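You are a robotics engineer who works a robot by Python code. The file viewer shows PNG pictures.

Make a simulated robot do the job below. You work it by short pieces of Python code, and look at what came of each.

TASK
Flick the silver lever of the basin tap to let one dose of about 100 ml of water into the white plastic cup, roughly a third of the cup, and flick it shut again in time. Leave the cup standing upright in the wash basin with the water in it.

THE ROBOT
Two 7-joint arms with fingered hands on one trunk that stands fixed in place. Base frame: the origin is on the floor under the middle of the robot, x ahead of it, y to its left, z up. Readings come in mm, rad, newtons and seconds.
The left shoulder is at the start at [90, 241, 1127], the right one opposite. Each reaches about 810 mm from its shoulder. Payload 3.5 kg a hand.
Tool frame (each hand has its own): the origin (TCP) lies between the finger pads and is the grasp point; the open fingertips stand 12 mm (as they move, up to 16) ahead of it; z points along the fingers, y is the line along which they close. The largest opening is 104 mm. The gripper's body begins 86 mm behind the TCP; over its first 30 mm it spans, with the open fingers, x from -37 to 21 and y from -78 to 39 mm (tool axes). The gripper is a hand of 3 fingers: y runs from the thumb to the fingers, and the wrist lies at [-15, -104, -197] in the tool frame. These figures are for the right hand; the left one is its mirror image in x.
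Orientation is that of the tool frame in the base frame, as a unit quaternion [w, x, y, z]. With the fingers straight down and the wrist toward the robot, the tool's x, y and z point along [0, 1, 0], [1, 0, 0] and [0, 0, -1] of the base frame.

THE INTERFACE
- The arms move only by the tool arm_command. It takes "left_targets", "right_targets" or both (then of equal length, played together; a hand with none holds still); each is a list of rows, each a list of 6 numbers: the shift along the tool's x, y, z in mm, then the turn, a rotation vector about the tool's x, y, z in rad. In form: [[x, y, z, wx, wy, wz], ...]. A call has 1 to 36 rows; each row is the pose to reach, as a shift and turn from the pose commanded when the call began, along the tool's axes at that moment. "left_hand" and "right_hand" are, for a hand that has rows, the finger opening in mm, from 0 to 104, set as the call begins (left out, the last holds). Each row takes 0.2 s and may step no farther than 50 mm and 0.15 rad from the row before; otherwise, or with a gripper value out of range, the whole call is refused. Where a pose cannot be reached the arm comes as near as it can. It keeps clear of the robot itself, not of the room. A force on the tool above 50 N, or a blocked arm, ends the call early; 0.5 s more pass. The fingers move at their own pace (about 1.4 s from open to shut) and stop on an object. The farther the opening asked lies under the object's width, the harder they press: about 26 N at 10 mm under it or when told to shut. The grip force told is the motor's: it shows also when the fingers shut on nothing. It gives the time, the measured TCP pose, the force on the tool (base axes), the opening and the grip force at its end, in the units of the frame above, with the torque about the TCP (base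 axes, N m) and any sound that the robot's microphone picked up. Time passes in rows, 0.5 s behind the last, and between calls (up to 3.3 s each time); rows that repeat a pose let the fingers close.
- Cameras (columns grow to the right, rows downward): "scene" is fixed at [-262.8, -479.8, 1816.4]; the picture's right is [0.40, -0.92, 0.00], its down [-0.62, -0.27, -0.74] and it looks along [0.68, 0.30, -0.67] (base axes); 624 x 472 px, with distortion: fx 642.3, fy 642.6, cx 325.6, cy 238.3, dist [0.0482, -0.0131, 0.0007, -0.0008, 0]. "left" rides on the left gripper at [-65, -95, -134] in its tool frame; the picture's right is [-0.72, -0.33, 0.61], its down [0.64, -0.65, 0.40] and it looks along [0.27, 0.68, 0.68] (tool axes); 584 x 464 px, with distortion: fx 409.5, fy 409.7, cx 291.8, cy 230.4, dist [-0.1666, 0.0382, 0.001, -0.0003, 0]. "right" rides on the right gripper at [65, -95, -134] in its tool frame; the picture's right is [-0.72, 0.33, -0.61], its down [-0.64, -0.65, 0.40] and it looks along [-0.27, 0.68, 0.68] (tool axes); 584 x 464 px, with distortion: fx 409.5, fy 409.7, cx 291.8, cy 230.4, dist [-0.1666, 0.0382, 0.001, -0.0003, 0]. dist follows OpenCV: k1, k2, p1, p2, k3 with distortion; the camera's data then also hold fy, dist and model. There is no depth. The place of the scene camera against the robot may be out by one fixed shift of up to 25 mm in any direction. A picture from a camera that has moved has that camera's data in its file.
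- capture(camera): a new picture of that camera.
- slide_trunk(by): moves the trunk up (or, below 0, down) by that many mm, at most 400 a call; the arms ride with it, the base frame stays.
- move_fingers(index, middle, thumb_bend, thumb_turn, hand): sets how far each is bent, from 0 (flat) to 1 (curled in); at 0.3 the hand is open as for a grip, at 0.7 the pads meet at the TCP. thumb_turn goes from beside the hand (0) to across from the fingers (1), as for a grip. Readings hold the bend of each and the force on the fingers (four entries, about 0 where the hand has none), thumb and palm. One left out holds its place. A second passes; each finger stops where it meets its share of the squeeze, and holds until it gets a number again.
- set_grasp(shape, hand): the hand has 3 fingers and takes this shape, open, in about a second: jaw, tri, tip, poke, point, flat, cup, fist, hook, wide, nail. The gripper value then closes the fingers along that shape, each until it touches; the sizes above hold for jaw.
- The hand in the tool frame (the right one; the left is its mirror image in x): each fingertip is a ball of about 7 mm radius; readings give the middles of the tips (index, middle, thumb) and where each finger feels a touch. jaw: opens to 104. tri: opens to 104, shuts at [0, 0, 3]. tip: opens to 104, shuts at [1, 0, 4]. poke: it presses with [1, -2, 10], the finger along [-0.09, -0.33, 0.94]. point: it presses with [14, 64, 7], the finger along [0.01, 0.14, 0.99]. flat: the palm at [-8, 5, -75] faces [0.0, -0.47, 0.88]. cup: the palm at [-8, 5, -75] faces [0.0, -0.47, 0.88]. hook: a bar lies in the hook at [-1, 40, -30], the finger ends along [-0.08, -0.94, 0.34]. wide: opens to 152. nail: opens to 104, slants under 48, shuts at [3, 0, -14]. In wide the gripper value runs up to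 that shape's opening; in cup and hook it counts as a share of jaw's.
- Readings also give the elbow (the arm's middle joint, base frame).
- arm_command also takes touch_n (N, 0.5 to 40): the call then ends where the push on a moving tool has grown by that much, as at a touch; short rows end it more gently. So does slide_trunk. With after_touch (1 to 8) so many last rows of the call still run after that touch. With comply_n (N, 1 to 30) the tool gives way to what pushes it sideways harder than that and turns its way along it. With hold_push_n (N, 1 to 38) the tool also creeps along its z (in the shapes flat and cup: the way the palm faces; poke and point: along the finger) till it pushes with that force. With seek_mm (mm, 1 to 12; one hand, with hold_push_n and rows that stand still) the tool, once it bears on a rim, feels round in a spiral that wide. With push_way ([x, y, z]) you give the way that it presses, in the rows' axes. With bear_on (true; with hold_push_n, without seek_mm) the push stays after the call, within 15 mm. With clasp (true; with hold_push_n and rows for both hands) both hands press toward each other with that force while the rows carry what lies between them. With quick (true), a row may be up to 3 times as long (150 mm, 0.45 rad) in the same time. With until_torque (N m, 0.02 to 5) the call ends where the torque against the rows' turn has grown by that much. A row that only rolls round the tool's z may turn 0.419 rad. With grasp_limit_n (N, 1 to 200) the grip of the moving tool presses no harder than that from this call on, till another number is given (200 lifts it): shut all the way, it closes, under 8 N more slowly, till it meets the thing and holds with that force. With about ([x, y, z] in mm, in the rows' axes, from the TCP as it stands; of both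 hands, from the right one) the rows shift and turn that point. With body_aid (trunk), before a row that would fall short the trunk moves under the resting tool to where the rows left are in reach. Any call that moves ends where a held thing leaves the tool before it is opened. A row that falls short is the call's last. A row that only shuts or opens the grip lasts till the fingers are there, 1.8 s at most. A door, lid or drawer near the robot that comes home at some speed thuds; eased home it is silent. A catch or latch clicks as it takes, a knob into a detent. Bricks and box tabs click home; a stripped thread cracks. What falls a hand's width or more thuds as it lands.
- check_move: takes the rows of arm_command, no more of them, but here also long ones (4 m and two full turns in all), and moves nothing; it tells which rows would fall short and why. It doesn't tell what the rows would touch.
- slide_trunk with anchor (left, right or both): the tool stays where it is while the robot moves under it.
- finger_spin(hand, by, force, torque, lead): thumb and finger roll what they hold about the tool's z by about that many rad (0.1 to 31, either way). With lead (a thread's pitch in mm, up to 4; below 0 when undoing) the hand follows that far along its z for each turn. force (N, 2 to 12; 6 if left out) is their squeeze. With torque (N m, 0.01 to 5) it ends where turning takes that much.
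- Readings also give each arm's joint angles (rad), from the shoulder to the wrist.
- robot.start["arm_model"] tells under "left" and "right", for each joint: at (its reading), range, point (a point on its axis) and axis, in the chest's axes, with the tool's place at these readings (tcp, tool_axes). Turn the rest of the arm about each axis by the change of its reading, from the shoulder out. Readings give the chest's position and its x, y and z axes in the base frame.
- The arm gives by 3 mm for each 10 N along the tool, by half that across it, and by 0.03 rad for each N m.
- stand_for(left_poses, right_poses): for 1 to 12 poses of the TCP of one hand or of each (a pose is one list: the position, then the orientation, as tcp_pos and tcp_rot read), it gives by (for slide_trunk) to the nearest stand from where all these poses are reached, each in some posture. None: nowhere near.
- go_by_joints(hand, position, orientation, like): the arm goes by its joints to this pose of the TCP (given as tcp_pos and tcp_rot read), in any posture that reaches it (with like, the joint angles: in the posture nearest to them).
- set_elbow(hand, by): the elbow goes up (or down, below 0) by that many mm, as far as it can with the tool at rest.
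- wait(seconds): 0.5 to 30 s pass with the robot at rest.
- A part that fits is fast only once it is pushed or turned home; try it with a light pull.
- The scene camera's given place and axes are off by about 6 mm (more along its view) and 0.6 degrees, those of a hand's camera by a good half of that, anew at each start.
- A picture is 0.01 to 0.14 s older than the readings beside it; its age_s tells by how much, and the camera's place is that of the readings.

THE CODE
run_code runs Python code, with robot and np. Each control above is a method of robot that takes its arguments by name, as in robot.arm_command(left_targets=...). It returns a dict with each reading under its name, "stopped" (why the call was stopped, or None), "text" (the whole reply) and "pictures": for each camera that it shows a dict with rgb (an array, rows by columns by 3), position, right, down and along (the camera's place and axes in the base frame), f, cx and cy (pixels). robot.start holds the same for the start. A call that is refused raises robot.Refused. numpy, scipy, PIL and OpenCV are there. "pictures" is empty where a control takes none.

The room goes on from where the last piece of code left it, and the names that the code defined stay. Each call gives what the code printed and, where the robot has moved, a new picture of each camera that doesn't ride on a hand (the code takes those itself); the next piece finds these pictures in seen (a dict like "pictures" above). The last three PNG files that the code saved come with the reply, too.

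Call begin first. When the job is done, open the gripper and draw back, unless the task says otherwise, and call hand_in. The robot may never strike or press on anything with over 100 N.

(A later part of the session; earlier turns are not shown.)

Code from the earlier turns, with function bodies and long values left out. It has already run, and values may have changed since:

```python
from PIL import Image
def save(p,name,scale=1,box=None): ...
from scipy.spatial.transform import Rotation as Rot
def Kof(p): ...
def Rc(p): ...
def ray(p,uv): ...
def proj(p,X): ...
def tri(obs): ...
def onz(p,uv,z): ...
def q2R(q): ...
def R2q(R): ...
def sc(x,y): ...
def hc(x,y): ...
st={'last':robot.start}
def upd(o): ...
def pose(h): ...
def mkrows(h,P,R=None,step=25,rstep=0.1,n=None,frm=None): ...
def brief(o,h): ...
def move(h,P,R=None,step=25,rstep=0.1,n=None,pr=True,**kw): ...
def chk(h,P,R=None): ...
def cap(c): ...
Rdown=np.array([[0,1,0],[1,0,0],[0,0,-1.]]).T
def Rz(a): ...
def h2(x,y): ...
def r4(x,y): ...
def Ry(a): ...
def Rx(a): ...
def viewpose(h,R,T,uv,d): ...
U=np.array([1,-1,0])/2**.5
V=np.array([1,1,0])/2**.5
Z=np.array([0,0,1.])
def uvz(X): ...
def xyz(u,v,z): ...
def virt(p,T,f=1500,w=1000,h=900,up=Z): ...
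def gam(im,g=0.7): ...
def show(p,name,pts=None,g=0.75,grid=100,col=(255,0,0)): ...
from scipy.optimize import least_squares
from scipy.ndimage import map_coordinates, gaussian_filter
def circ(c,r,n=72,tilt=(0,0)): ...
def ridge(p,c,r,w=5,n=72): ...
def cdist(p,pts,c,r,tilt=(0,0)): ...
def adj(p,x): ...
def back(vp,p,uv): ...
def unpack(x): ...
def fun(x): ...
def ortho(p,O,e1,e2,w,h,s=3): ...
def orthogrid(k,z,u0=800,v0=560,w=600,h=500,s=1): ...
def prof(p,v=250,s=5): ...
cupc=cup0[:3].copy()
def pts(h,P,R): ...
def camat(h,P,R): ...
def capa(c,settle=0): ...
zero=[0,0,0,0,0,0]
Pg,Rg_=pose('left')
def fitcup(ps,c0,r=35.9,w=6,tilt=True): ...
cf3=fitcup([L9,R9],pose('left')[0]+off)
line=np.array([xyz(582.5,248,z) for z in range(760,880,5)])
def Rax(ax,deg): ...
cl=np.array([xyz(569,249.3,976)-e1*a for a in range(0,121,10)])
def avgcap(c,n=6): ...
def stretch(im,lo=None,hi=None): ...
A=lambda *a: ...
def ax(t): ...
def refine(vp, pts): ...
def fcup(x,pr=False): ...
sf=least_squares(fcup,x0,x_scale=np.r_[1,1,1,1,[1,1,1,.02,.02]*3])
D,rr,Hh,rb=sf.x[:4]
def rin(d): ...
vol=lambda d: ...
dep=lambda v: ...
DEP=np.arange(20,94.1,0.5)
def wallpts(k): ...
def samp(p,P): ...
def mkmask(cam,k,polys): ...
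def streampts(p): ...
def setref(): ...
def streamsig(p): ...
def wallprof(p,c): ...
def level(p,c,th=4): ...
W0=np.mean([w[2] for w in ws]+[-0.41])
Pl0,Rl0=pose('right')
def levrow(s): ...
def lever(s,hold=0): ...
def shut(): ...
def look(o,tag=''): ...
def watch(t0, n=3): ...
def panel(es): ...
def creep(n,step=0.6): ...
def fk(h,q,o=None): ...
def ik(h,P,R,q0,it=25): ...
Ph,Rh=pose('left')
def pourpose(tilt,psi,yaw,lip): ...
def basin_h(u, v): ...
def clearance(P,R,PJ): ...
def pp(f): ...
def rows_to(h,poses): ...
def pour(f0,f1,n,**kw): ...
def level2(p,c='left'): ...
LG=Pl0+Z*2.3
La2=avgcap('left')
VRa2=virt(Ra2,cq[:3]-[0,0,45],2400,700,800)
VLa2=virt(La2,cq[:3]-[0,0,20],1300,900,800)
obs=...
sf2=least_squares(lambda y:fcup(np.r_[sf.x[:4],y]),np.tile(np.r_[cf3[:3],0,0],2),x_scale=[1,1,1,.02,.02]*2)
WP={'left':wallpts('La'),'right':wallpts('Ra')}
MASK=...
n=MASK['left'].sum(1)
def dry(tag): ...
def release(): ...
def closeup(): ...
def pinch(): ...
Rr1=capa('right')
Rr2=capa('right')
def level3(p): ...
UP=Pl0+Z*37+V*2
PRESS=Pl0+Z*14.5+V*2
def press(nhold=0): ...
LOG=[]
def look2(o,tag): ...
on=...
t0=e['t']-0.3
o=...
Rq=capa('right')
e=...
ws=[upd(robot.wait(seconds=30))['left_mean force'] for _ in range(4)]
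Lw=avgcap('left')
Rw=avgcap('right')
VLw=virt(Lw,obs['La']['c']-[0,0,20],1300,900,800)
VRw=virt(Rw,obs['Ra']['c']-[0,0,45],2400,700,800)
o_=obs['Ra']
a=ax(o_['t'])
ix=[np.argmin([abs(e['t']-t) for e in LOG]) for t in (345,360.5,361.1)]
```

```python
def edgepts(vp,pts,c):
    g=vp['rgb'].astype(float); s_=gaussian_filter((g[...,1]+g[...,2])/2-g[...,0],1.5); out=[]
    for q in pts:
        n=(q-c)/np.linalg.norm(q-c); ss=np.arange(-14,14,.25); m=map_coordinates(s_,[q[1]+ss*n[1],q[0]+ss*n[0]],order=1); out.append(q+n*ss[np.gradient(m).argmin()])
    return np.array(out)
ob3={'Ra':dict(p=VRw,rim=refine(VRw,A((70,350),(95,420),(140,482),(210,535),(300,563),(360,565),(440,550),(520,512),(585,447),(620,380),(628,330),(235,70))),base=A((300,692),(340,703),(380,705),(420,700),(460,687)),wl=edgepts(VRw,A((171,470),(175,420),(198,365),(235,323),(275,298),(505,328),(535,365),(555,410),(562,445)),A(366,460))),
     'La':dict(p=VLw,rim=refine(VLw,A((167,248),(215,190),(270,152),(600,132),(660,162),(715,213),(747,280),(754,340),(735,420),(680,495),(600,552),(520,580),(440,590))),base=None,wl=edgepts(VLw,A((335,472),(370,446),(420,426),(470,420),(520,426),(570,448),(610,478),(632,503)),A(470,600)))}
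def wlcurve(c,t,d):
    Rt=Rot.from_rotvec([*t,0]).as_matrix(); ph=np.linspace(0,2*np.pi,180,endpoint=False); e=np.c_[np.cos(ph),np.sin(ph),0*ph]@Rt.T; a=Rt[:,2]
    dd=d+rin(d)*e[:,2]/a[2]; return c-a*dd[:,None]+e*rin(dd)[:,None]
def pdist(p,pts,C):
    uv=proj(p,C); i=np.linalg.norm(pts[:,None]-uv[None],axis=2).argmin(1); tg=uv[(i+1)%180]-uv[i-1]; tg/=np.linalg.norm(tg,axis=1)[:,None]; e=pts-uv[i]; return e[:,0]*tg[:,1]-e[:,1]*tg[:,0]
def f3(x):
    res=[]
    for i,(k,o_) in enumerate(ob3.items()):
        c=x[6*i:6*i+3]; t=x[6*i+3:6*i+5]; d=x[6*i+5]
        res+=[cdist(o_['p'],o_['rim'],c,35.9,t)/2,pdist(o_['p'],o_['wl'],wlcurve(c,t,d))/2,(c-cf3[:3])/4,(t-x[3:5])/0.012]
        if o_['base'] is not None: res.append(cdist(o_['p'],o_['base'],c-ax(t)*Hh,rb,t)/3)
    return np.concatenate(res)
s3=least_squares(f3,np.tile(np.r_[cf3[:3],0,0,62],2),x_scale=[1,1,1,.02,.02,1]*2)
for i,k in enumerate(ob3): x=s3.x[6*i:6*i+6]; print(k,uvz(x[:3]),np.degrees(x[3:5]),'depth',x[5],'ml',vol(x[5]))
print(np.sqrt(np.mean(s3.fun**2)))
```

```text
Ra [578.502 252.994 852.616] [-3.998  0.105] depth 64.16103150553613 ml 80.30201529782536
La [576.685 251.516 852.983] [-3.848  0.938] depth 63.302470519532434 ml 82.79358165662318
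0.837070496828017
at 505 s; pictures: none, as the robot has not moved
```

```python
move('right',UP+Z*30,Rl0,step=15)
move('right',[440,-385,1075],Rz(25)@Ry(-10)@Rdown,step=20,rstep=0.08)
o=upd(robot.arm_command(left_targets=[zero]*3,left_hand=0,grasp_limit_n=10))
move('left',pose('left')[0]-U*48,Rh,step=4,touch_n=5)
move('left',pp(0)[0],Rh,step=5,touch_n=5)
ck=robot.check_move(left_targets=rows_to('left',[pp(f) for f in np.linspace(0,1,25)[1:]]))['text']; print(ck)
assert ck.startswith('every row')
for a_,b_,n_ in ((0,0.55,24),(0.55,0.8,22),(0.8,1.0,22)):
    o=pour(a_,b_,n_,touch_n=8)
    assert not o['stopped']
o=upd(robot.wait(seconds=6)); print(o['left_mean force'])
Lq=capa('left'); show(Lq,'l.png',grid=0)
```

```text
t 507.3 stopped None right pos [601.7, -247.6, 1035.3] rot [-0.079, 0.384, 0.917, 0.078] F [-0.2, -0.2, -0.1] gap 0.0 elbow [323.9, -420.5, 1062.1] q [1.403, 0.696, -0.562, 1.344, 1.478, -1.573, -0.237]
t 510.0 stopped None right pos [441.5, -385.9, 1075.0] rot [0.044, 0.536, 0.84, 0.074] F [0.1, -0.8, -0.3] gap 0.0 elbow [56.3, -530.4, 1207.4] q [0.902, 1.874, -0.436, 2.086, 1.983, -0.888, -0.082]
t 513.7 stopped None left pos [552.4, -202.7, 825.7] rot [0.22, 0.718, 0.606, -0.262] F [0.0, 0.0, -0.3] gap 60.2 elbow [369.0, 205.6, 1019.5] q [1.405, -0.016, -1.625, 1.236, -2.473, 0.623, -1.449]
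t 516.1 stopped None left pos [513.5, -177.9, 837.4] rot [0.22, 0.722, 0.604, -0.258] F [-1.3, -0.2, -1.7] gap 60.2 elbow [370.3, 243.5, 1016.9] q [1.382, 0.117, -1.602, 1.531, -2.602, 0.764, -1.333]
every row is in reach
left fingertips at the last pose, as now bent (base frame): [[514.0, -194.0, 831.0], [497.0, -191.0, 833.0], [522.0, -196.0, 907.0]]
t 521.3 stopped None left pos [495.7, -191.2, 857.7] rot [-0.021, 0.346, 0.81, -0.473] F [0.1, 0.0, -0.8] gap 60.5 elbow [378.7, 183.8, 1058.2] q [1.522, -0.089, -1.497, 1.141, -1.717, 1.141, -1.072]
[4.8, 5.4, 0.0, 0.0, 9.2, 0.0] [[-4.6, 34.0, 2.2], [10.1, 32.8, 3.7], [-0.4, -32.5, 2.4]]
t 526.3 stopped None left pos [506.5, -196.9, 866.1] rot [-0.087, 0.142, 0.786, -0.596] F [-0.1, -0.6, -0.3] gap 60.5 elbow [377.6, 184.5, 1044.6] q [1.47, -0.086, -1.449, 0.967, -1.382, 1.103, -1.011]
[4.8, 5.2, 0.1, 0.0, 9.1, 0.0] [[-4.6, 33.9, 1.6], [9.8, 32.6, 3.5], [-0.6, -33.9, 2.0]]
t 531.1 stopped None left pos [513.7, -191.5, 869.2] rot [-0.11, -0.017, 0.716, -0.69] F [-0.4, 0.6, -0.9] gap 60.5 elbow [367.8, 214.6, 1014.0] q [1.361, 0.01, -1.403, 1.005, -1.182, 0.972, -0.929]
[4.7, 5.0, 0.0, 0.0, 9.2, 0.1] [[-4.6, 34.2, 1.7], [10.7, 33.2, 4.5], [-0.1, -32.7, 2.2]]
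[0.02, -0.03, -0.39]
at 537 s; pictures: scene, l.png
```

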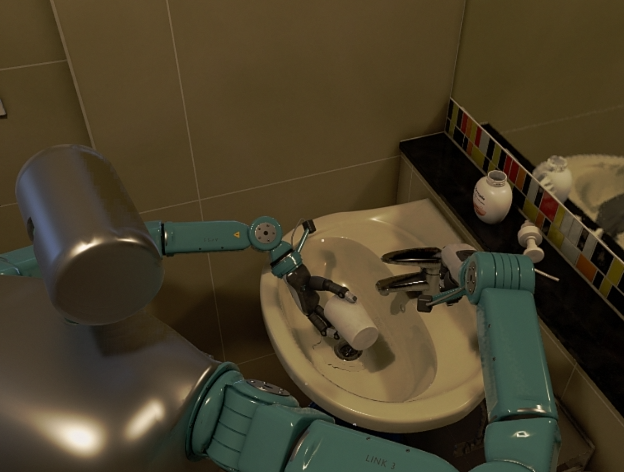

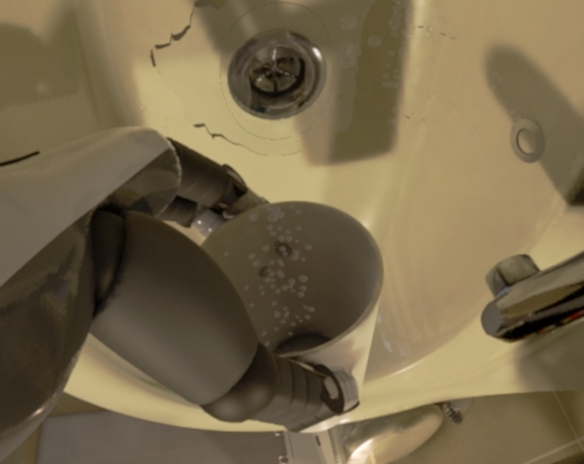

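```python
pour(1.0,0.5,18,touch_n=10); pour(0.5,0,18,touch_n=10)
Rset=Rot.from_rotvec(np.radians([6.5,-1.2,0])).as_matrix()@Rh
move('left',xyz(535,225,825),Rh,step=6,touch_n=5)
move('left',Pg+[0.5,0,12],Rset,step=4,rstep=0.02,touch_n=5)
o=upd(robot.wait(seconds=20)); print(o['left_mean force'])
Rq=avgcap('right',3); Lq=avgcap('left',3)
c_=pose('left')[0]+Z*30+[-1,2,0]
cq=fitcup([Lq,Rq],c_,w=7)
show(virt(Rq,cupc-[0,0,30],2000,800,900),'r.png',np.r_[circ(cq[:3],35.9,36),circ(cq[:3]-Z*97,29,36)]); show(virt(Lq,cq[:3]-[0,0,20],1300,900,800),'l.png',np.r_[circ(cq[:3],35.9,36),circ(cq[:3]-Z*94,25,36)])
```

```text
t 541.3 stopped None left pos [497.0, -192.3, 854.4] rot [-0.005, 0.385, 0.803, -0.455] F [-0.1, 0.1, 0.2] gap 60.5 elbow [385.4, 189.1, 1077.3] q [1.621, -0.087, -1.663, 1.175, -1.63, 1.018, -1.079]
[4.8, 5.1, 0.0, 0.1, 9.2, 0.0] [[-4.7, 33.1, 1.7], [10.4, 34.1, 4.0], [0.3, -33.1, 2.4]]
t 545.4 stopped None left pos [511.7, -178.9, 838.5] rot [0.219, 0.719, 0.605, -0.261] F [-0.6, 0.4, -0.2] gap 60.5 elbow [384.5, 238.9, 1051.3] q [1.522, 0.098, -1.765, 1.532, -2.588, 0.698, -1.145]
[4.8, 4.9, 0.1, 0.0, 9.4, 0.0] [[-4.7, 33.0, 2.3], [10.5, 32.7, 3.9], [0.0, -32.8, 2.1]]
t 547.9 stopped None left pos [539.8, -217.3, 825.1] rot [0.221, 0.72, 0.605, -0.26] F [-0.7, 0.0, 0.1] gap 60.5 elbow [373.0, 194.1, 1031.9] q [1.463, -0.061, -1.717, 1.243, -2.505, 0.618, -1.307]
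t 549.5 stopped None left pos [533.4, -226.6, 811.0] rot [0.188, 0.735, 0.615, -0.217] F [-0.8, -0.3, -0.8] gap 60.5 elbow [367.0, 171.2, 1017.5] q [1.391, -0.131, -1.63, 1.178, -2.52, 0.75, -1.464]
[0.01, -0.08, -0.5]
cup [ 533.652 -221.944  841.108] [534.287 220.411 841.108] tilt deg [-0.779  1.41 ] res 0.21291508531647943 [50, 71]
at 570 s; pictures: scene, r.png, l.png
```

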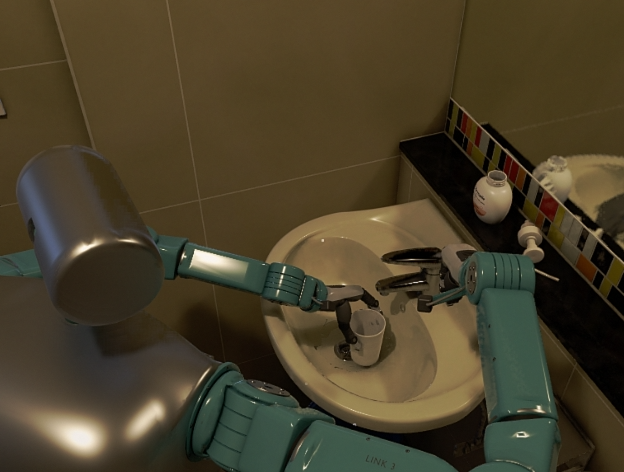

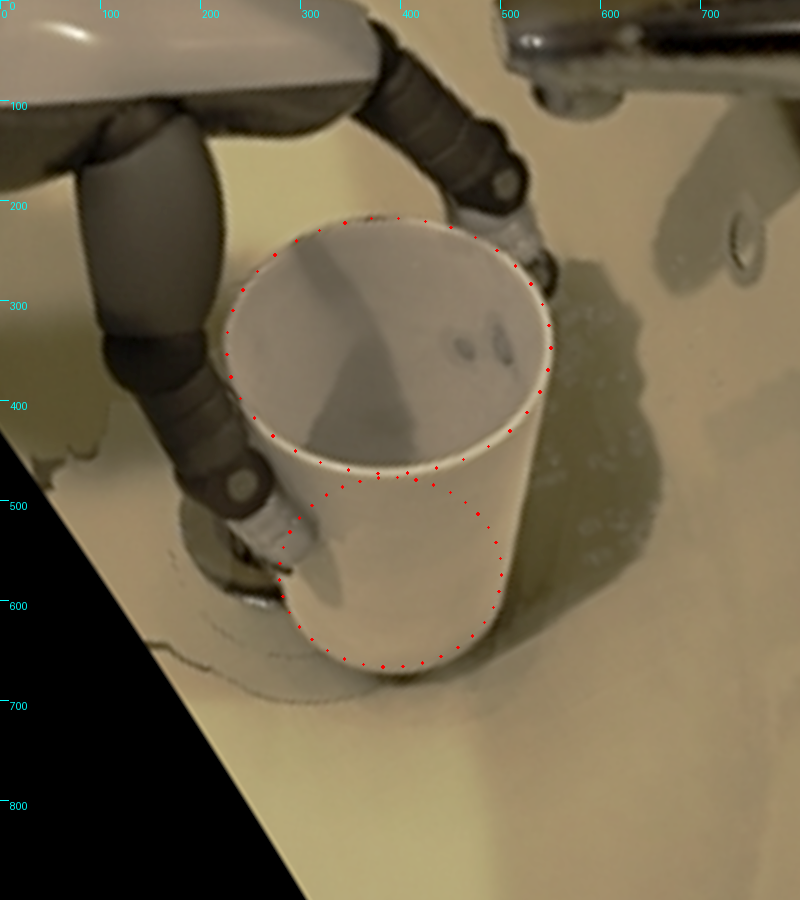

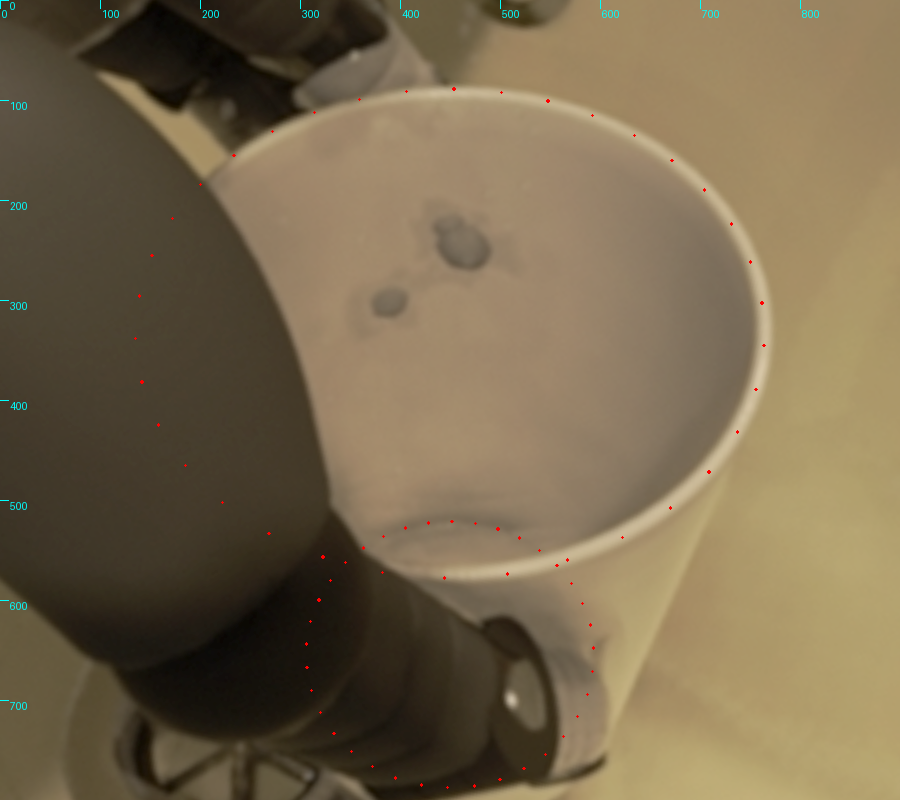

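```python
Pn,Rn=pose('left'); off2=cq[:3]-Pn; print(off2)
move('left',xyz(560,238,852)-off2,Rn,step=4,touch_n=3)
move('left',xyz(578,249,854)-off2,Rn,step=3,touch_n=3)
Lq=capa('left',0.5); Rq=capa('right')
show(virt(Rq,xyz(570,250,870),1300,900,800),'b.png',line,grid=0)
move('right',LG+Z*62,Rl0,step=15,rstep=0.06,right_hand=50)
move('right',UP,Rl0,step=8)
ws=[upd(robot.wait(seconds=30))['left_mean force'] for _ in range(2)]; print(ws); brief(st['last'],'left')
La3=avgcap('left'); Ra3=avgcap('right')
c3=pose('left')[0]+off2
VRa3=virt(Ra3,c3-[0,0,45],2400,700,800); VLa3=virt(La3,c3-[0,0,20],1300,900,800)
P_=np.r_[circ(c3,35.9,36),circ(c3-Z*94,25,36),line]
show(dict(VRa3,rgb=stretch(VRa3['rgb'])),'r.png',P_,g=1); show(dict(VLa3,rgb=stretch(VLa3['rgb'])),'l.png',P_,g=1)
```

```text
[ 0.152  4.356 30.408]
t 575.5 stopped None left pos [564.5, -231.5, 821.9] rot [0.188, 0.735, 0.614, -0.217] F [0.2, -0.1, -0.4] gap 60.4 elbow [361.1, 151.8, 1029.7] q [1.431, -0.194, -1.621, 1.004, -2.379, 0.675, -1.604]
t 577.2 stopped None left pos [584.6, -237.6, 822.8] rot [0.187, 0.734, 0.615, -0.218] F [-0.1, 0.1, -0.3] gap 60.4 elbow [357.9, 132.9, 1034.8] q [1.442, -0.267, -1.613, 0.82, -2.253, 0.611, -1.752]
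t 581.3 stopped None right pos [600.5, -247.1, 1029.4] rot [-0.078, 0.383, 0.917, 0.076] F [0.3, 0.1, 0.0] gap 49.6 elbow [286.0, -447.7, 1229.6] q [-0.805, 2.311, 0.918, 1.353, 2.527, -0.894, -0.557]
t 582.5 stopped None right pos [603.7, -249.5, 1004.5] rot [-0.081, 0.383, 0.917, 0.079] F [-0.1, 0.5, 0.0] gap 49.6 elbow [288.0, -448.6, 1214.7] q [-0.864, 2.304, 0.925, 1.353, 2.532, -0.853, -0.593]
[[0.0, -0.04, -0.43], [-0.03, 0.0, -0.48]]
t 642.5 stopped None left pos [584.9, -237.6, 823.1] rot [0.188, 0.735, 0.615, -0.217] F [-0.1, -0.2, -1.1] gap 60.5 elbow [357.9, 132.9, 1034.8] q [1.443, -0.267, -1.613, 0.822, -2.253, 0.613, -1.752]
at 643 s; pictures: scene, b.png, r.png, l.png
```

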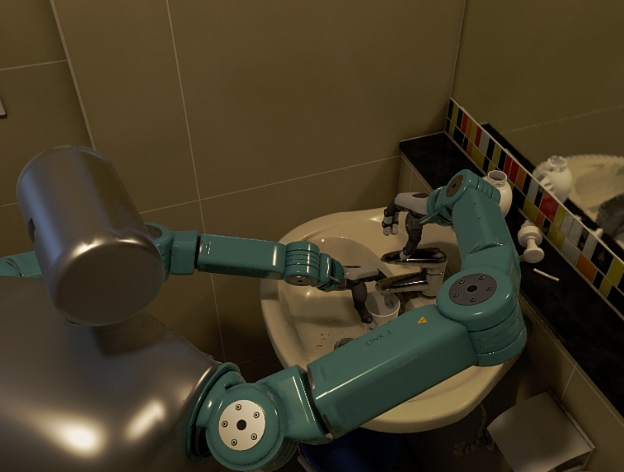

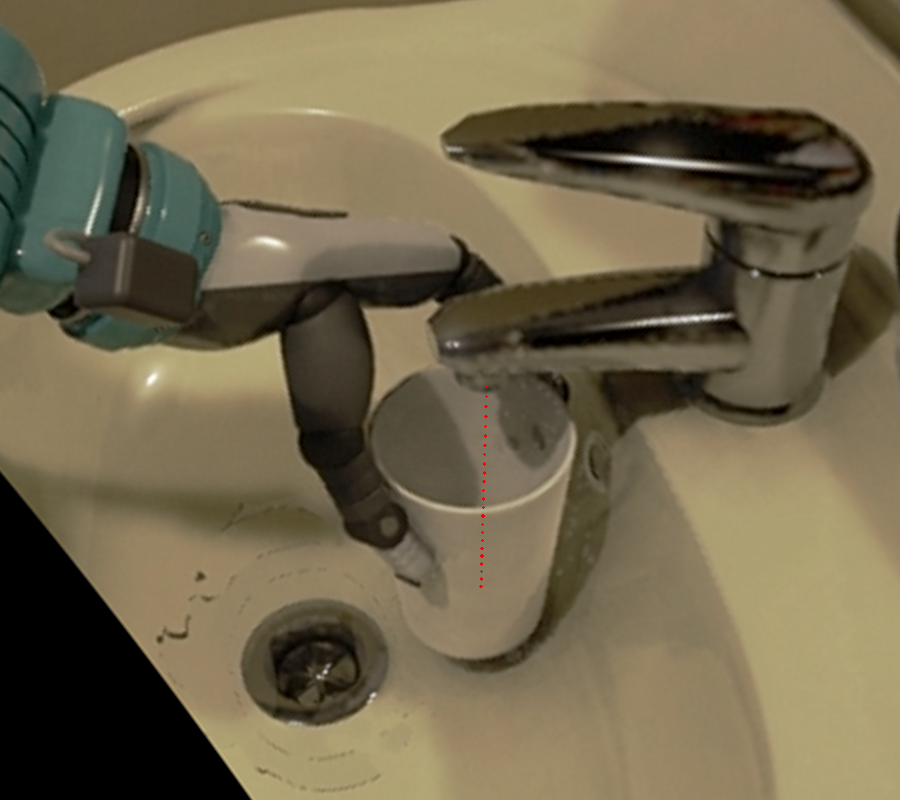

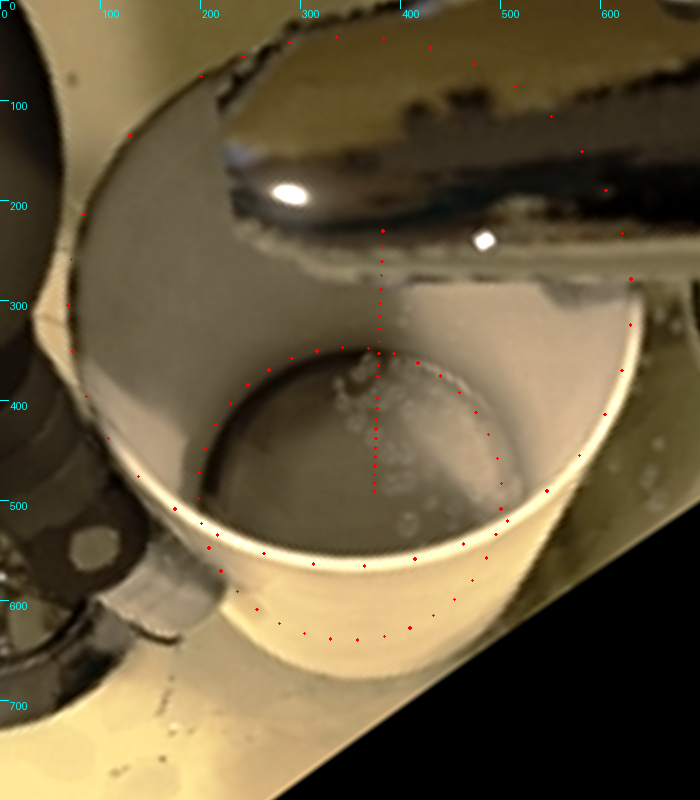

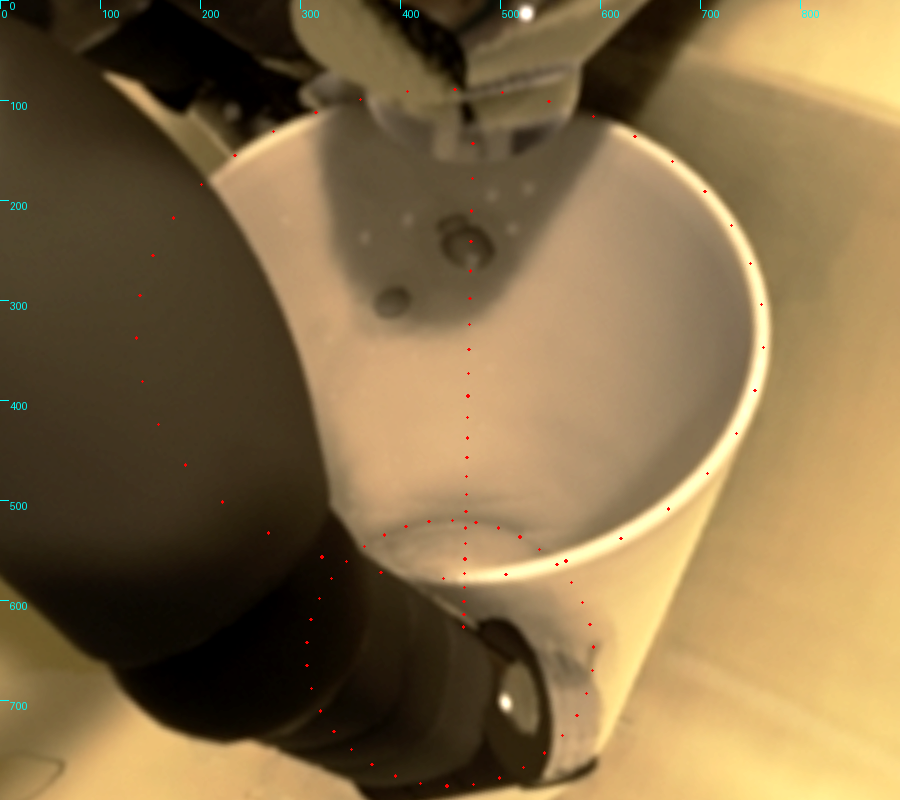

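```python
W0=-0.448; LOG2=LOG
obs={'La':dict(p=VLa3,c=c3,t=np.zeros(2)),'Ra':dict(p=VRa3,c=c3,t=np.zeros(2))}
WP={'left':wallpts('La'),'right':wallpts('Ra')}
MASK={'left':mkmask('left','La',[[(0,50),(230,160),(315,330),(350,490),(400,580),(0,700)],[(425,0),(520,0),(500,600),(435,600)]]),
      'right':mkmask('right','Ra',[[(210,0),(700,0),(700,300),(340,300),(230,240)],[(345,0),(415,0),(405,600),(345,600)]])}
SP=streampts(La3); setref(); n=MASK['left'].sum(1); print(DEP[n>=3][[0,-1]])
chk('right',LG,Rl0)
pinch(); dry('pinch'); print(st['last']['right_finger forces'],st['last']['right_joint angles'])
release(); dry('release'); closeup(); dry('closed'); press(); dry('press')
move('right',UP+Z*4,Rl0,n=3,pr=False); move('right',UP,Rl0,n=1,pr=False); dry('up'); print(level3(capa('left')))
```

```text
[20. 94.]
every row is in reach
right fingertips at the last pose, as now bent (base frame): [[620.0, -222.0, 970.0], [631.0, -233.0, 967.0], [577.0, -271.0, 965.0]]
pinch 647.8 tcp [601.253 251.659 968.2  ] F [-0.3, 1.2, -0.5] gap 25.1 [[6.3, 9.7, 3.1], [-12.3, 12.8, 3.0], [-1.0, -19.6, 1.7]] stream 0.7 (0.0, -1.0218288898468018)
[3.4, 2.6, 0.0, 0.1, 4.4, 0.1] [-0.925, 2.3, 0.916, 1.379, 2.515, -0.784, -0.614]
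release 650.1 tcp [ 603.445  250.174 1004.6  ] F [1.3, 0.0, 0.1] gap 48.9 None stream 0.8 (0.0, -1.0665256977081299)
closed 652.5 tcp [ 603.374  250.104 1004.2  ] F [-0.3, -0.7, -0.3] gap 0.0 None stream 0.5 (0.0, 0.27049463987350464)
press 653.4 tcp [599.98  251.376 987.6  ] F [-2.9, -2.8, 10.7] gap 0.0 [None, None, [1.8, -7.4, 8.8]] stream 2.6 (0.0, 0.26182252168655396)
up 655.1 tcp [ 602.95   250.669 1003.6  ] F [0.3, -0.4, 0.5] gap 0.0 None stream 1.4 (0.0, 2.3068387508392334)
(0.0, 0.3625757694244385)
at 655 s; pictures: scene
```

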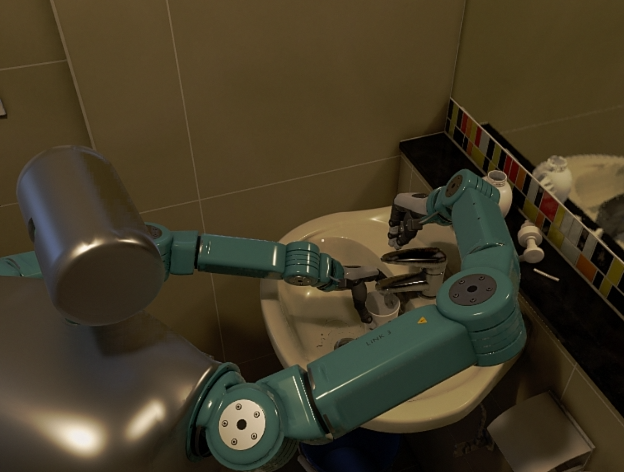

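```python
LOG=[]
def look3(o,tag,T=0,pr=True):
    p=capa('left'); sg=streamsig(p); v_,m=level3(p)
    w=(W0-o.get('left_mean force',o['left_ft_force'])[2])/0.00981
    e=dict(t=o['t'],L=p,sg=float(sg.max()),vl=v_,m=m,w=w,T=T); LOG.append(e)
    if pr: print(f"{tag} t {o['t']} z {o['right_tcp_pos'][2]} Fz {o['right_ft_force'][2]} stream {sg.max():.1f} level {v_:.1f} ({m:.0f}) w {w:.0f}")
    return e
def estimate():
    e=LOG[-1]; val=[x for x in LOG if x['m']>14 and x['vl']>3]; wf=[x for x in LOG if x['T']>0]
    if len(val)>=2 and val[-1] is e:
        T=np.array([x['t'] for x in val[-8:]])-e['t']; rate,v_=np.polyfit(T,[x['vl'] for x in val[-8:]],1)
        vw=[x for x in val if x['T']>0]
        bias=(sum((x['w']-x['vl']+rate*x['T']/2)*x['T'] for x in vw)/256+4/16)/(sum(x['T'] for x in vw)/256+1/16)
        return v_+bias,rate,'level'
    if e['m']>14 and e['vl']>3: return e['vl']+4,e['vl']/(e['t']-t0),'first'
    if len(wf)>=2:
        T=np.array([x['t']-x['T']/2-t0 for x in wf]); rate=np.sum(T*[x['w'] for x in wf])/np.sum(T*T); return rate*(e['t']-t0),rate,'weight'
    return 0,0,'none'
move('right',UP,Rl0,n=2,right_hand=50,pr=False); upd(robot.arm_command(right_targets=[zero]*3))
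pinch(); setref(); look3(upd(robot.wait(seconds=0.5)),'pinched'); z0=pose('right')[0][2]
lev={'s':0.}; on=False; nh=0
try:
    for i in range(12):
        e=look3(lever(0.8),'lift')
        if e['sg']>8 or e['vl']>3: on=True; break
    t0=e['t']-0.3; z1=pose('right')[0][2]
    for i in range(2):
        if on and pose('right')[0][2]-z0<3.2: look3(lever(0.8),'lift+')
    look3(release(),'released')
    e=look3(closeup(),'ready')
    for i in range(600):
        v_,rate,how=estimate()
        if i%4==0: print('   estimate',round(v_,1),round(rate,2),how)
        if rate>0.2:
            rem=(100-v_)/rate-0.6
            if rem<0.9: nh=int(max(0,round(rem/0.2))); print('stop: est',v_,'rate',rate,how,'hold rows',nh); break
        if np.mean([x['w'] for x in LOG[-4:]])>140: print('weight guard'); break
        e=look3(upd(robot.wait(seconds=0.5)),'fill',0.5,pr=(i%2==0))
finally:
    o=press(nh)
look3(o,'pressed')
for i in range(2): look3(upd(robot.wait(seconds=1)),'after')
Rq=capa('right')
for e in LOG: e['R']=Rq
panel([LOG[-5],LOG[-3],LOG[-1]])
```

```text
pinched t 662.2 z 970.1 Fz 0.6 stream 0.6 level 0.0 (0) w 4
lift t 662.7 z 970.3 Fz 0.1 stream 0.5 level 0.0 (1) w 5
lift t 663.1 z 970.4 Fz -0.3 stream 0.6 level 0.0 (0) w -56
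lift t 663.5 z 972.0 Fz -1.2 stream 0.6 level 0.0 (0) w -35
lift t 664.0 z 972.0 Fz -0.3 stream 0.6 level 0.0 (0) w 36
lift t 664.4 z 973.5 Fz -1.4 stream 4.9 level 0.0 (1) w 15
lift t 664.9 z 973.4 Fz -2.3 stream 10.6 level 0.0 (0) w 26
released t 667.4 z 1005.2 Fz 1.2 stream 21.0 level 3.5 (12) w 97
ready t 669.8 z 1005.1 Fz 0.4 stream 36.3 level 7.6 (16) w 10
   estimate 11.6 1.46 first
fill t 670.5 z 1005.1 Fz 0.5 stream 37.1 level 9.0 (17) w -2
fill t 671.7 z 1005.1 Fz 0.0 stream 23.6 level 13.7 (19) w 69
   estimate 20.5 3.63 level
fill t 672.9 z 1005.1 Fz 0.2 stream 25.3 level 17.2 (19) w 15
fill t 674.2 z 1005.1 Fz -0.2 stream 24.6 level 24.7 (19) w 76
   estimate 32.5 4.13 level
fill t 675.4 z 1005.1 Fz 0.1 stream 20.5 level 29.6 (19) w 56
fill t 676.6 z 1005.1 Fz 0.0 stream 24.0 level 33.8 (21) w 51
   estimate 43.6 4.11 level
fill t 677.9 z 1005.1 Fz -0.1 stream 21.3 level 38.2 (21) w 64
fill t 679.1 z 1005.1 Fz 0.5 stream 25.1 level 41.9 (23) w 34
   estimate 52.2 3.44 level
fill t 680.3 z 1005.1 Fz -0.9 stream 24.3 level 46.2 (22) w 67
fill t 681.6 z 1005.1 Fz -0.1 stream 25.3 level 50.0 (22) w 56
   estimate 61.9 3.33 level
fill t 682.8 z 1005.1 Fz -0.5 stream 27.1 level 55.0 (22) w 44
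fill t 684.0 z 1005.1 Fz 1.2 stream 30.3 level 59.9 (21) w 28
   estimate 70.5 3.84 level
fill t 685.3 z 1005.1 Fz -0.2 stream 24.6 level 64.5 (22) w 62
fill t 686.5 z 1005.1 Fz 0.2 stream 23.2 level 69.2 (21) w 20
   estimate 78.6 3.69 level
fill t 687.8 z 1005.1 Fz 0.4 stream 21.3 level 73.3 (21) w 75
fill t 689.0 z 1005.1 Fz 0.1 stream 19.0 level 77.5 (22) w 106
   estimate 86.5 3.51 level
fill t 690.3 z 1005.0 Fz 1.2 stream 19.9 level 81.6 (22) w 107
fill t 691.5 z 1005.0 Fz 0.5 stream 18.9 level 86.4 (21) w 87
   estimate 95.7 3.51 level
stop: est 95.72804530302322 rate 3.513296562738331 level hold rows 3
pressed t 693.5 z 987.4 Fz 10.9 stream 14.7 level 92.4 (21) w 26
after t 694.5 z 987.3 Fz 10.9 stream 14.0 level 93.4 (22) w 94
after t 695.5 z 987.3 Fz 10.9 stream 9.2 level 94.7 (23) w 115
at 696 s; pictures: scene, a.png
```

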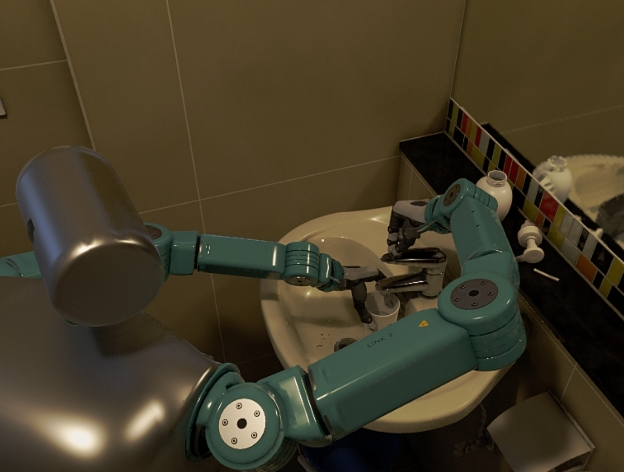

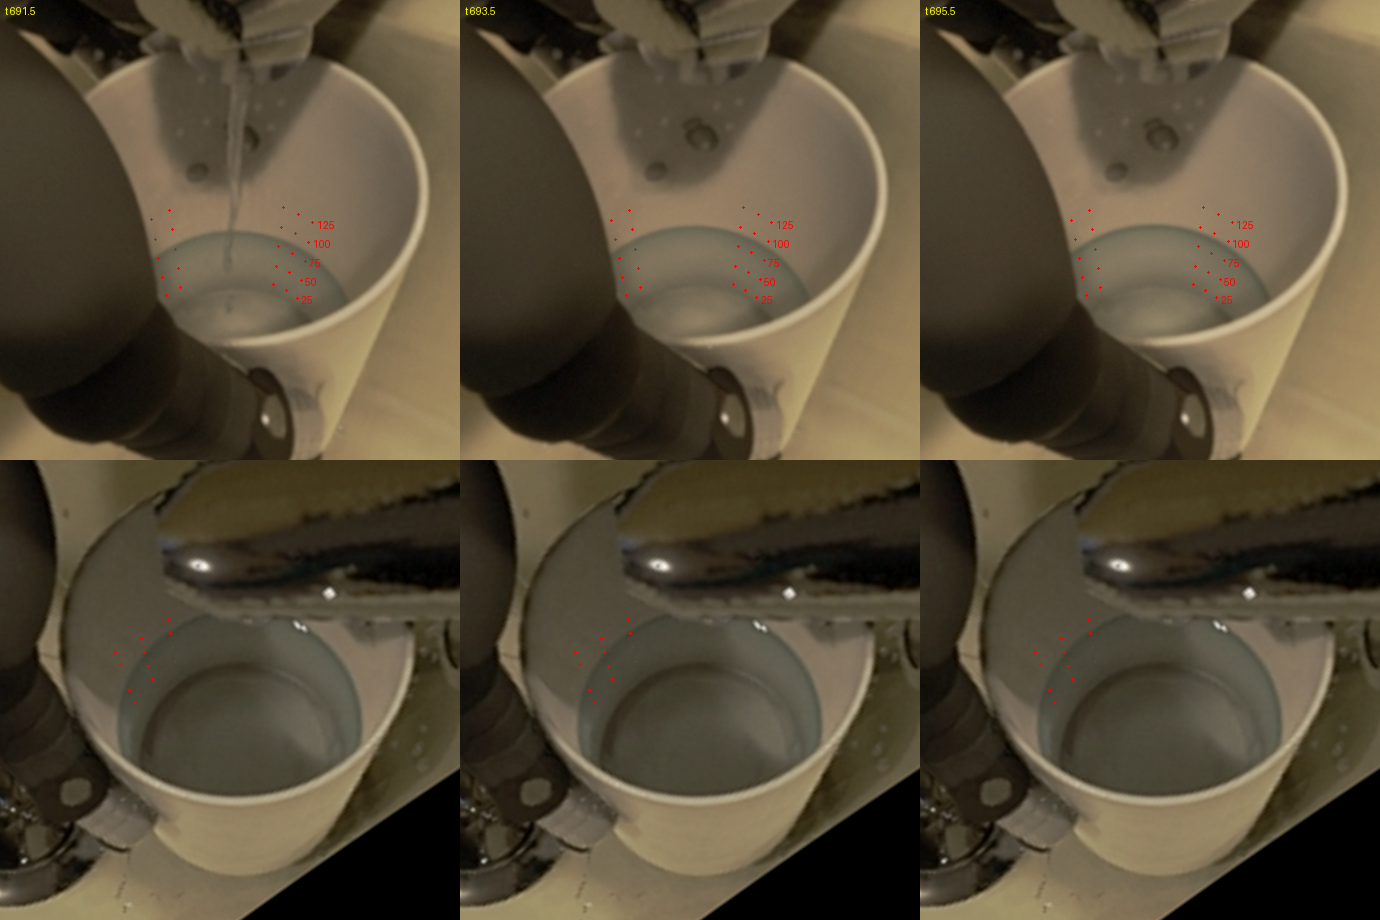

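```python
move('right',UP+Z*30,Rl0,step=12)
v0=level3(capa('left'))
ws=[upd(robot.wait(seconds=30))['left_mean force'] for _ in range(3)]; print(ws,'ml',(W0-np.mean([w[2] for w in ws]))/0.00981)
print(v0,level3(capa('left')))
move('right',[440,-385,1075],Rz(25)@Ry(-10)@Rdown,step=20,rstep=0.08)
Rq=capa('right',0.5); Lq=capa('left')
cq=fitcup([Lq,Rq],c3,w=5)
show(virt(Rq,xyz(590,250,880),1200,1000,900),'r.png',np.r_[cl,circ(cq[:3],35.9,36),circ(cq[:3]-Z*97,29,36)],grid=0); show(Lq,'l.png',grid=0)
```

```text
t 696.7 stopped None right pos [604.6, -249.6, 1029.2] rot [-0.082, 0.38, 0.918, 0.078] F [-0.4, 0.1, -0.5] gap 0.0 elbow [289.6, -445.6, 1225.8] q [-0.841, 2.314, 0.965, 1.321, 2.512, -0.918, -0.56]
[[0.02, -0.03, -1.42], [0.01, -0.03, -1.36], [0.02, 0.01, -1.44]] ml 97.72341148487942
(93.31613623620554, 20.262109756469727) (90.44641850000305, 20.97112274169922)
t 789.4 stopped None right pos [439.6, -384.8, 1074.2] rot [0.05, 0.536, 0.84, 0.072] F [0.1, 0.4, -0.5] gap 0.0 elbow [105.9, -541.5, 1089.5] q [0.086, 1.391, 0.71, 2.103, 1.667, -1.353, 0.056]
cup [ 584.106 -232.347  852.764] [577.32  248.731 852.764] tilt deg [-0.323  1.078] res 0.3345569747733327 [46, 70]
at 790 s; pictures: scene, r.png, l.png
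```

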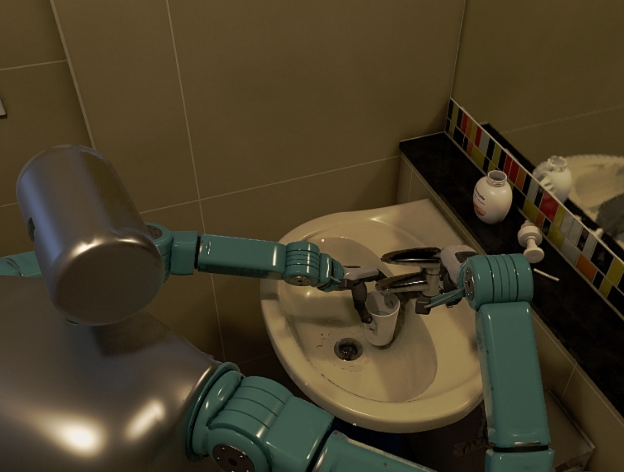

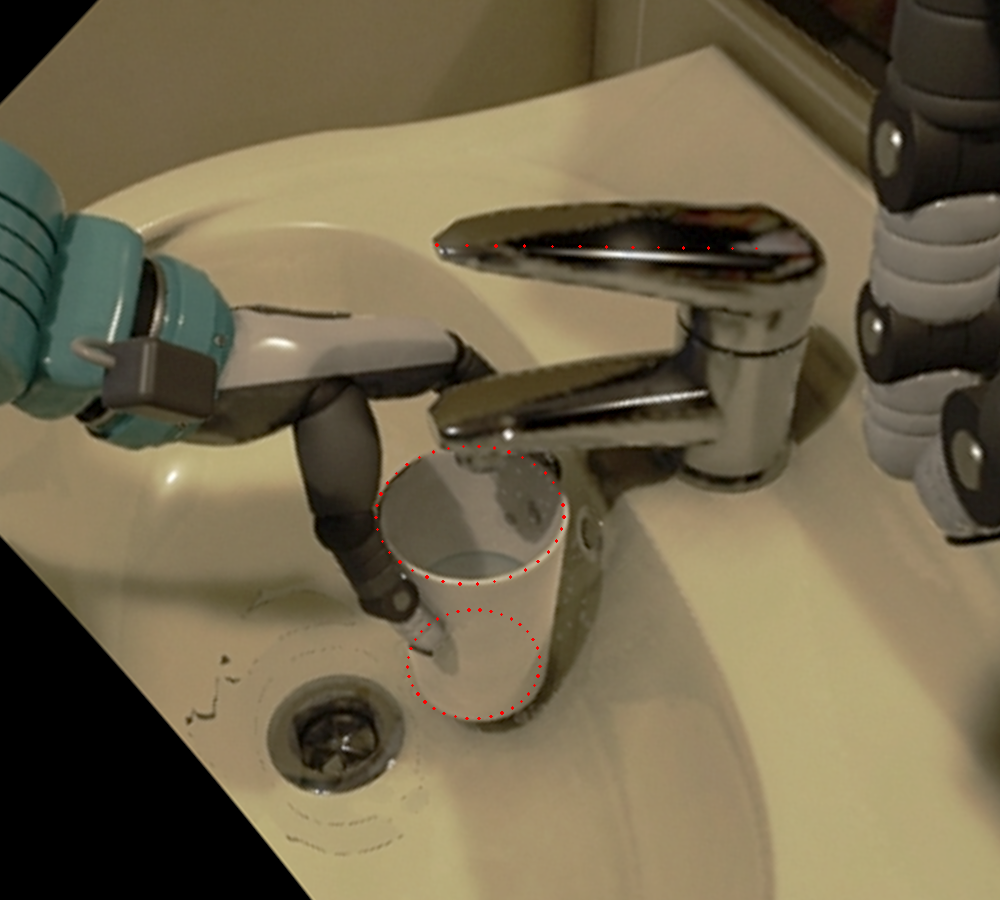

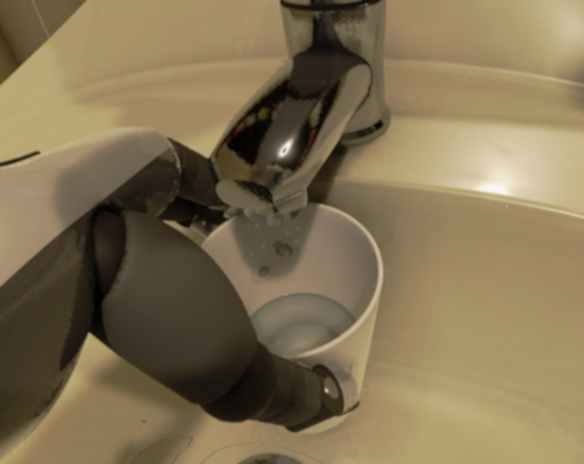

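```python
Pn,Rn=pose('left'); off3=cq[:3]-Pn; print(off3)
tgt=cupc-off3
move('left',np.r_[tgt[:2],Pn[2]],Rn,step=3,touch_n=4)
move('left',tgt+Z*7,Rn,step=3,touch_n=4)
o=move('left',tgt-Z*5,Rn,step=1,touch_n=2.5)
o=upd(robot.wait(seconds=2)); print(o['left_mean force'],o['left_tcp_pos'])
Rq=capa('right')
show(virt(Rq,cupc-[0,0,40],2000,800,900),'r.png',np.r_[circ(cupc,35.9,36),circ(cupc-Z*97,29,36)])
```

```text
[-1.794  5.653 29.064]
t 793.7 stopped None left pos [536.1, -227.3, 822.9] rot [0.188, 0.735, 0.615, -0.217] F [0.4, 0.9, -1.2] gap 60.5 elbow [365.3, 169.9, 1025.3] q [1.419, -0.136, -1.63, 1.178, -2.489, 0.757, -1.471]
t 795.4 stopped None left pos [537.7, -231.0, 805.6] rot [0.188, 0.735, 0.615, -0.217] F [0.5, -0.4, -1.5] gap 60.2 elbow [362.9, 165.3, 1016.9] q [1.389, -0.159, -1.646, 1.122, -2.508, 0.717, -1.477]
t 797.8 stopped stopped in row 9 (left hand): the force on the tool changed by as much as was asked; the commanded pose now lies on the row's line, as far along as the tool got left pos [538.7, -230.2, 799.1] rot [0.188, 0.735, 0.615, -0.217] F [-0.6, 0.0, 0.3] gap 60.2 elbow [361.3, 161.2, 1014.4] q [1.377, -0.159, -1.651, 1.11, -2.519, 0.705, -1.473]
[-0.65, 0.31, 0.33] [538.7, -230.3, 799.1]
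at 800 s; pictures: scene, r.png
```

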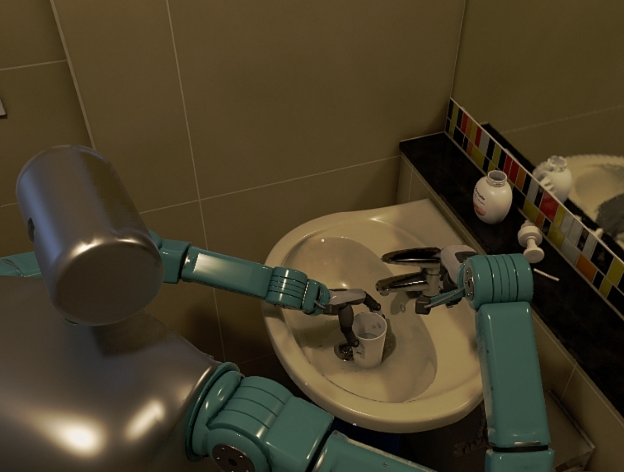

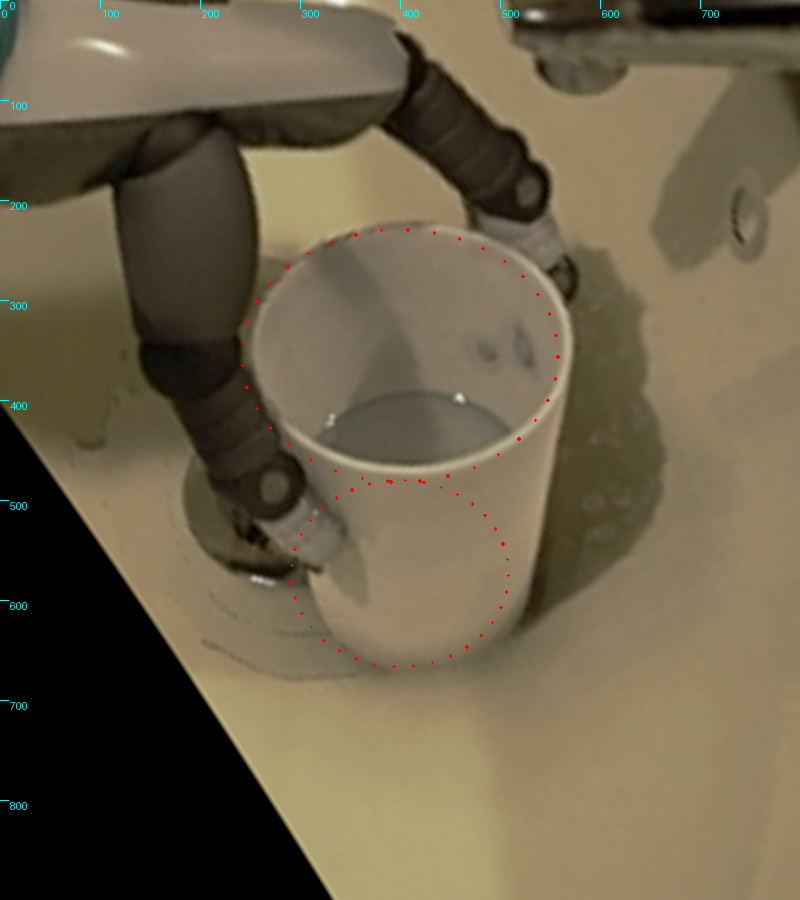

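```python
Pn,Rn=pose('left')
move('left',Pn+Z*4-U*5.5,Rn,step=2)
o=move('left',Pn-Z*6-U*5.5,Rn,step=1,touch_n=2.5)
o=upd(robot.wait(seconds=2)); print(o['left_mean force'],o['left_tcp_pos'])
if o['left_mean force'][2]>-0.6:
    upd(robot.arm_command(left_targets=[zero]*3,left_hand=0,grasp_limit_n=4))
    upd(robot.arm_command(left_targets=[zero]*5,left_hand=100))
Rq=capa('right',1); Lq=capa('left'); print(st['last']['left_finger forces'],st['last']['left_finger_gap'])
cq=fitcup([Lq,Rq],cupc)
show(virt(Rq,cupc-[0,0,40],2000,800,900),'r.png',np.r_[circ(cupc,35.9,36),circ(cupc-Z*97,29,36)]); show(Lq,'l.png',grid=0)
```

```text
t 801.0 stopped None left pos [534.4, -226.3, 804.1] rot [0.188, 0.735, 0.615, -0.217] F [0.0, -0.1, -0.6] gap 60.2 elbow [361.8, 168.3, 1014.6] q [1.382, -0.136, -1.648, 1.161, -2.532, 0.73, -1.454]
t 803.5 stopped stopped in row 10 (left hand): the force on the tool changed by as much as was asked; the commanded pose now lies on the row's line, as far along as the tool got left pos [535.0, -225.5, 799.2] rot [0.188, 0.734, 0.615, -0.218] F [0.6, -0.8, -0.9] gap 60.2 elbow [363.9, 173.2, 1012.8] q [1.374, -0.138, -1.653, 1.148, -2.538, 0.719, -1.456]
[0.04, -0.01, -0.77] [534.9, -226.0, 799.3]
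[5.5, 5.3, 0.1, 0.0, 10.6, 0.1] 60.2
cup [ 535.268 -221.913  827.613] [535.408 221.575 827.613] tilt deg [-0.483  0.537] res 0.4151434876957691 [50, 72]
at 807 s; pictures: scene, r.png, l.png
```

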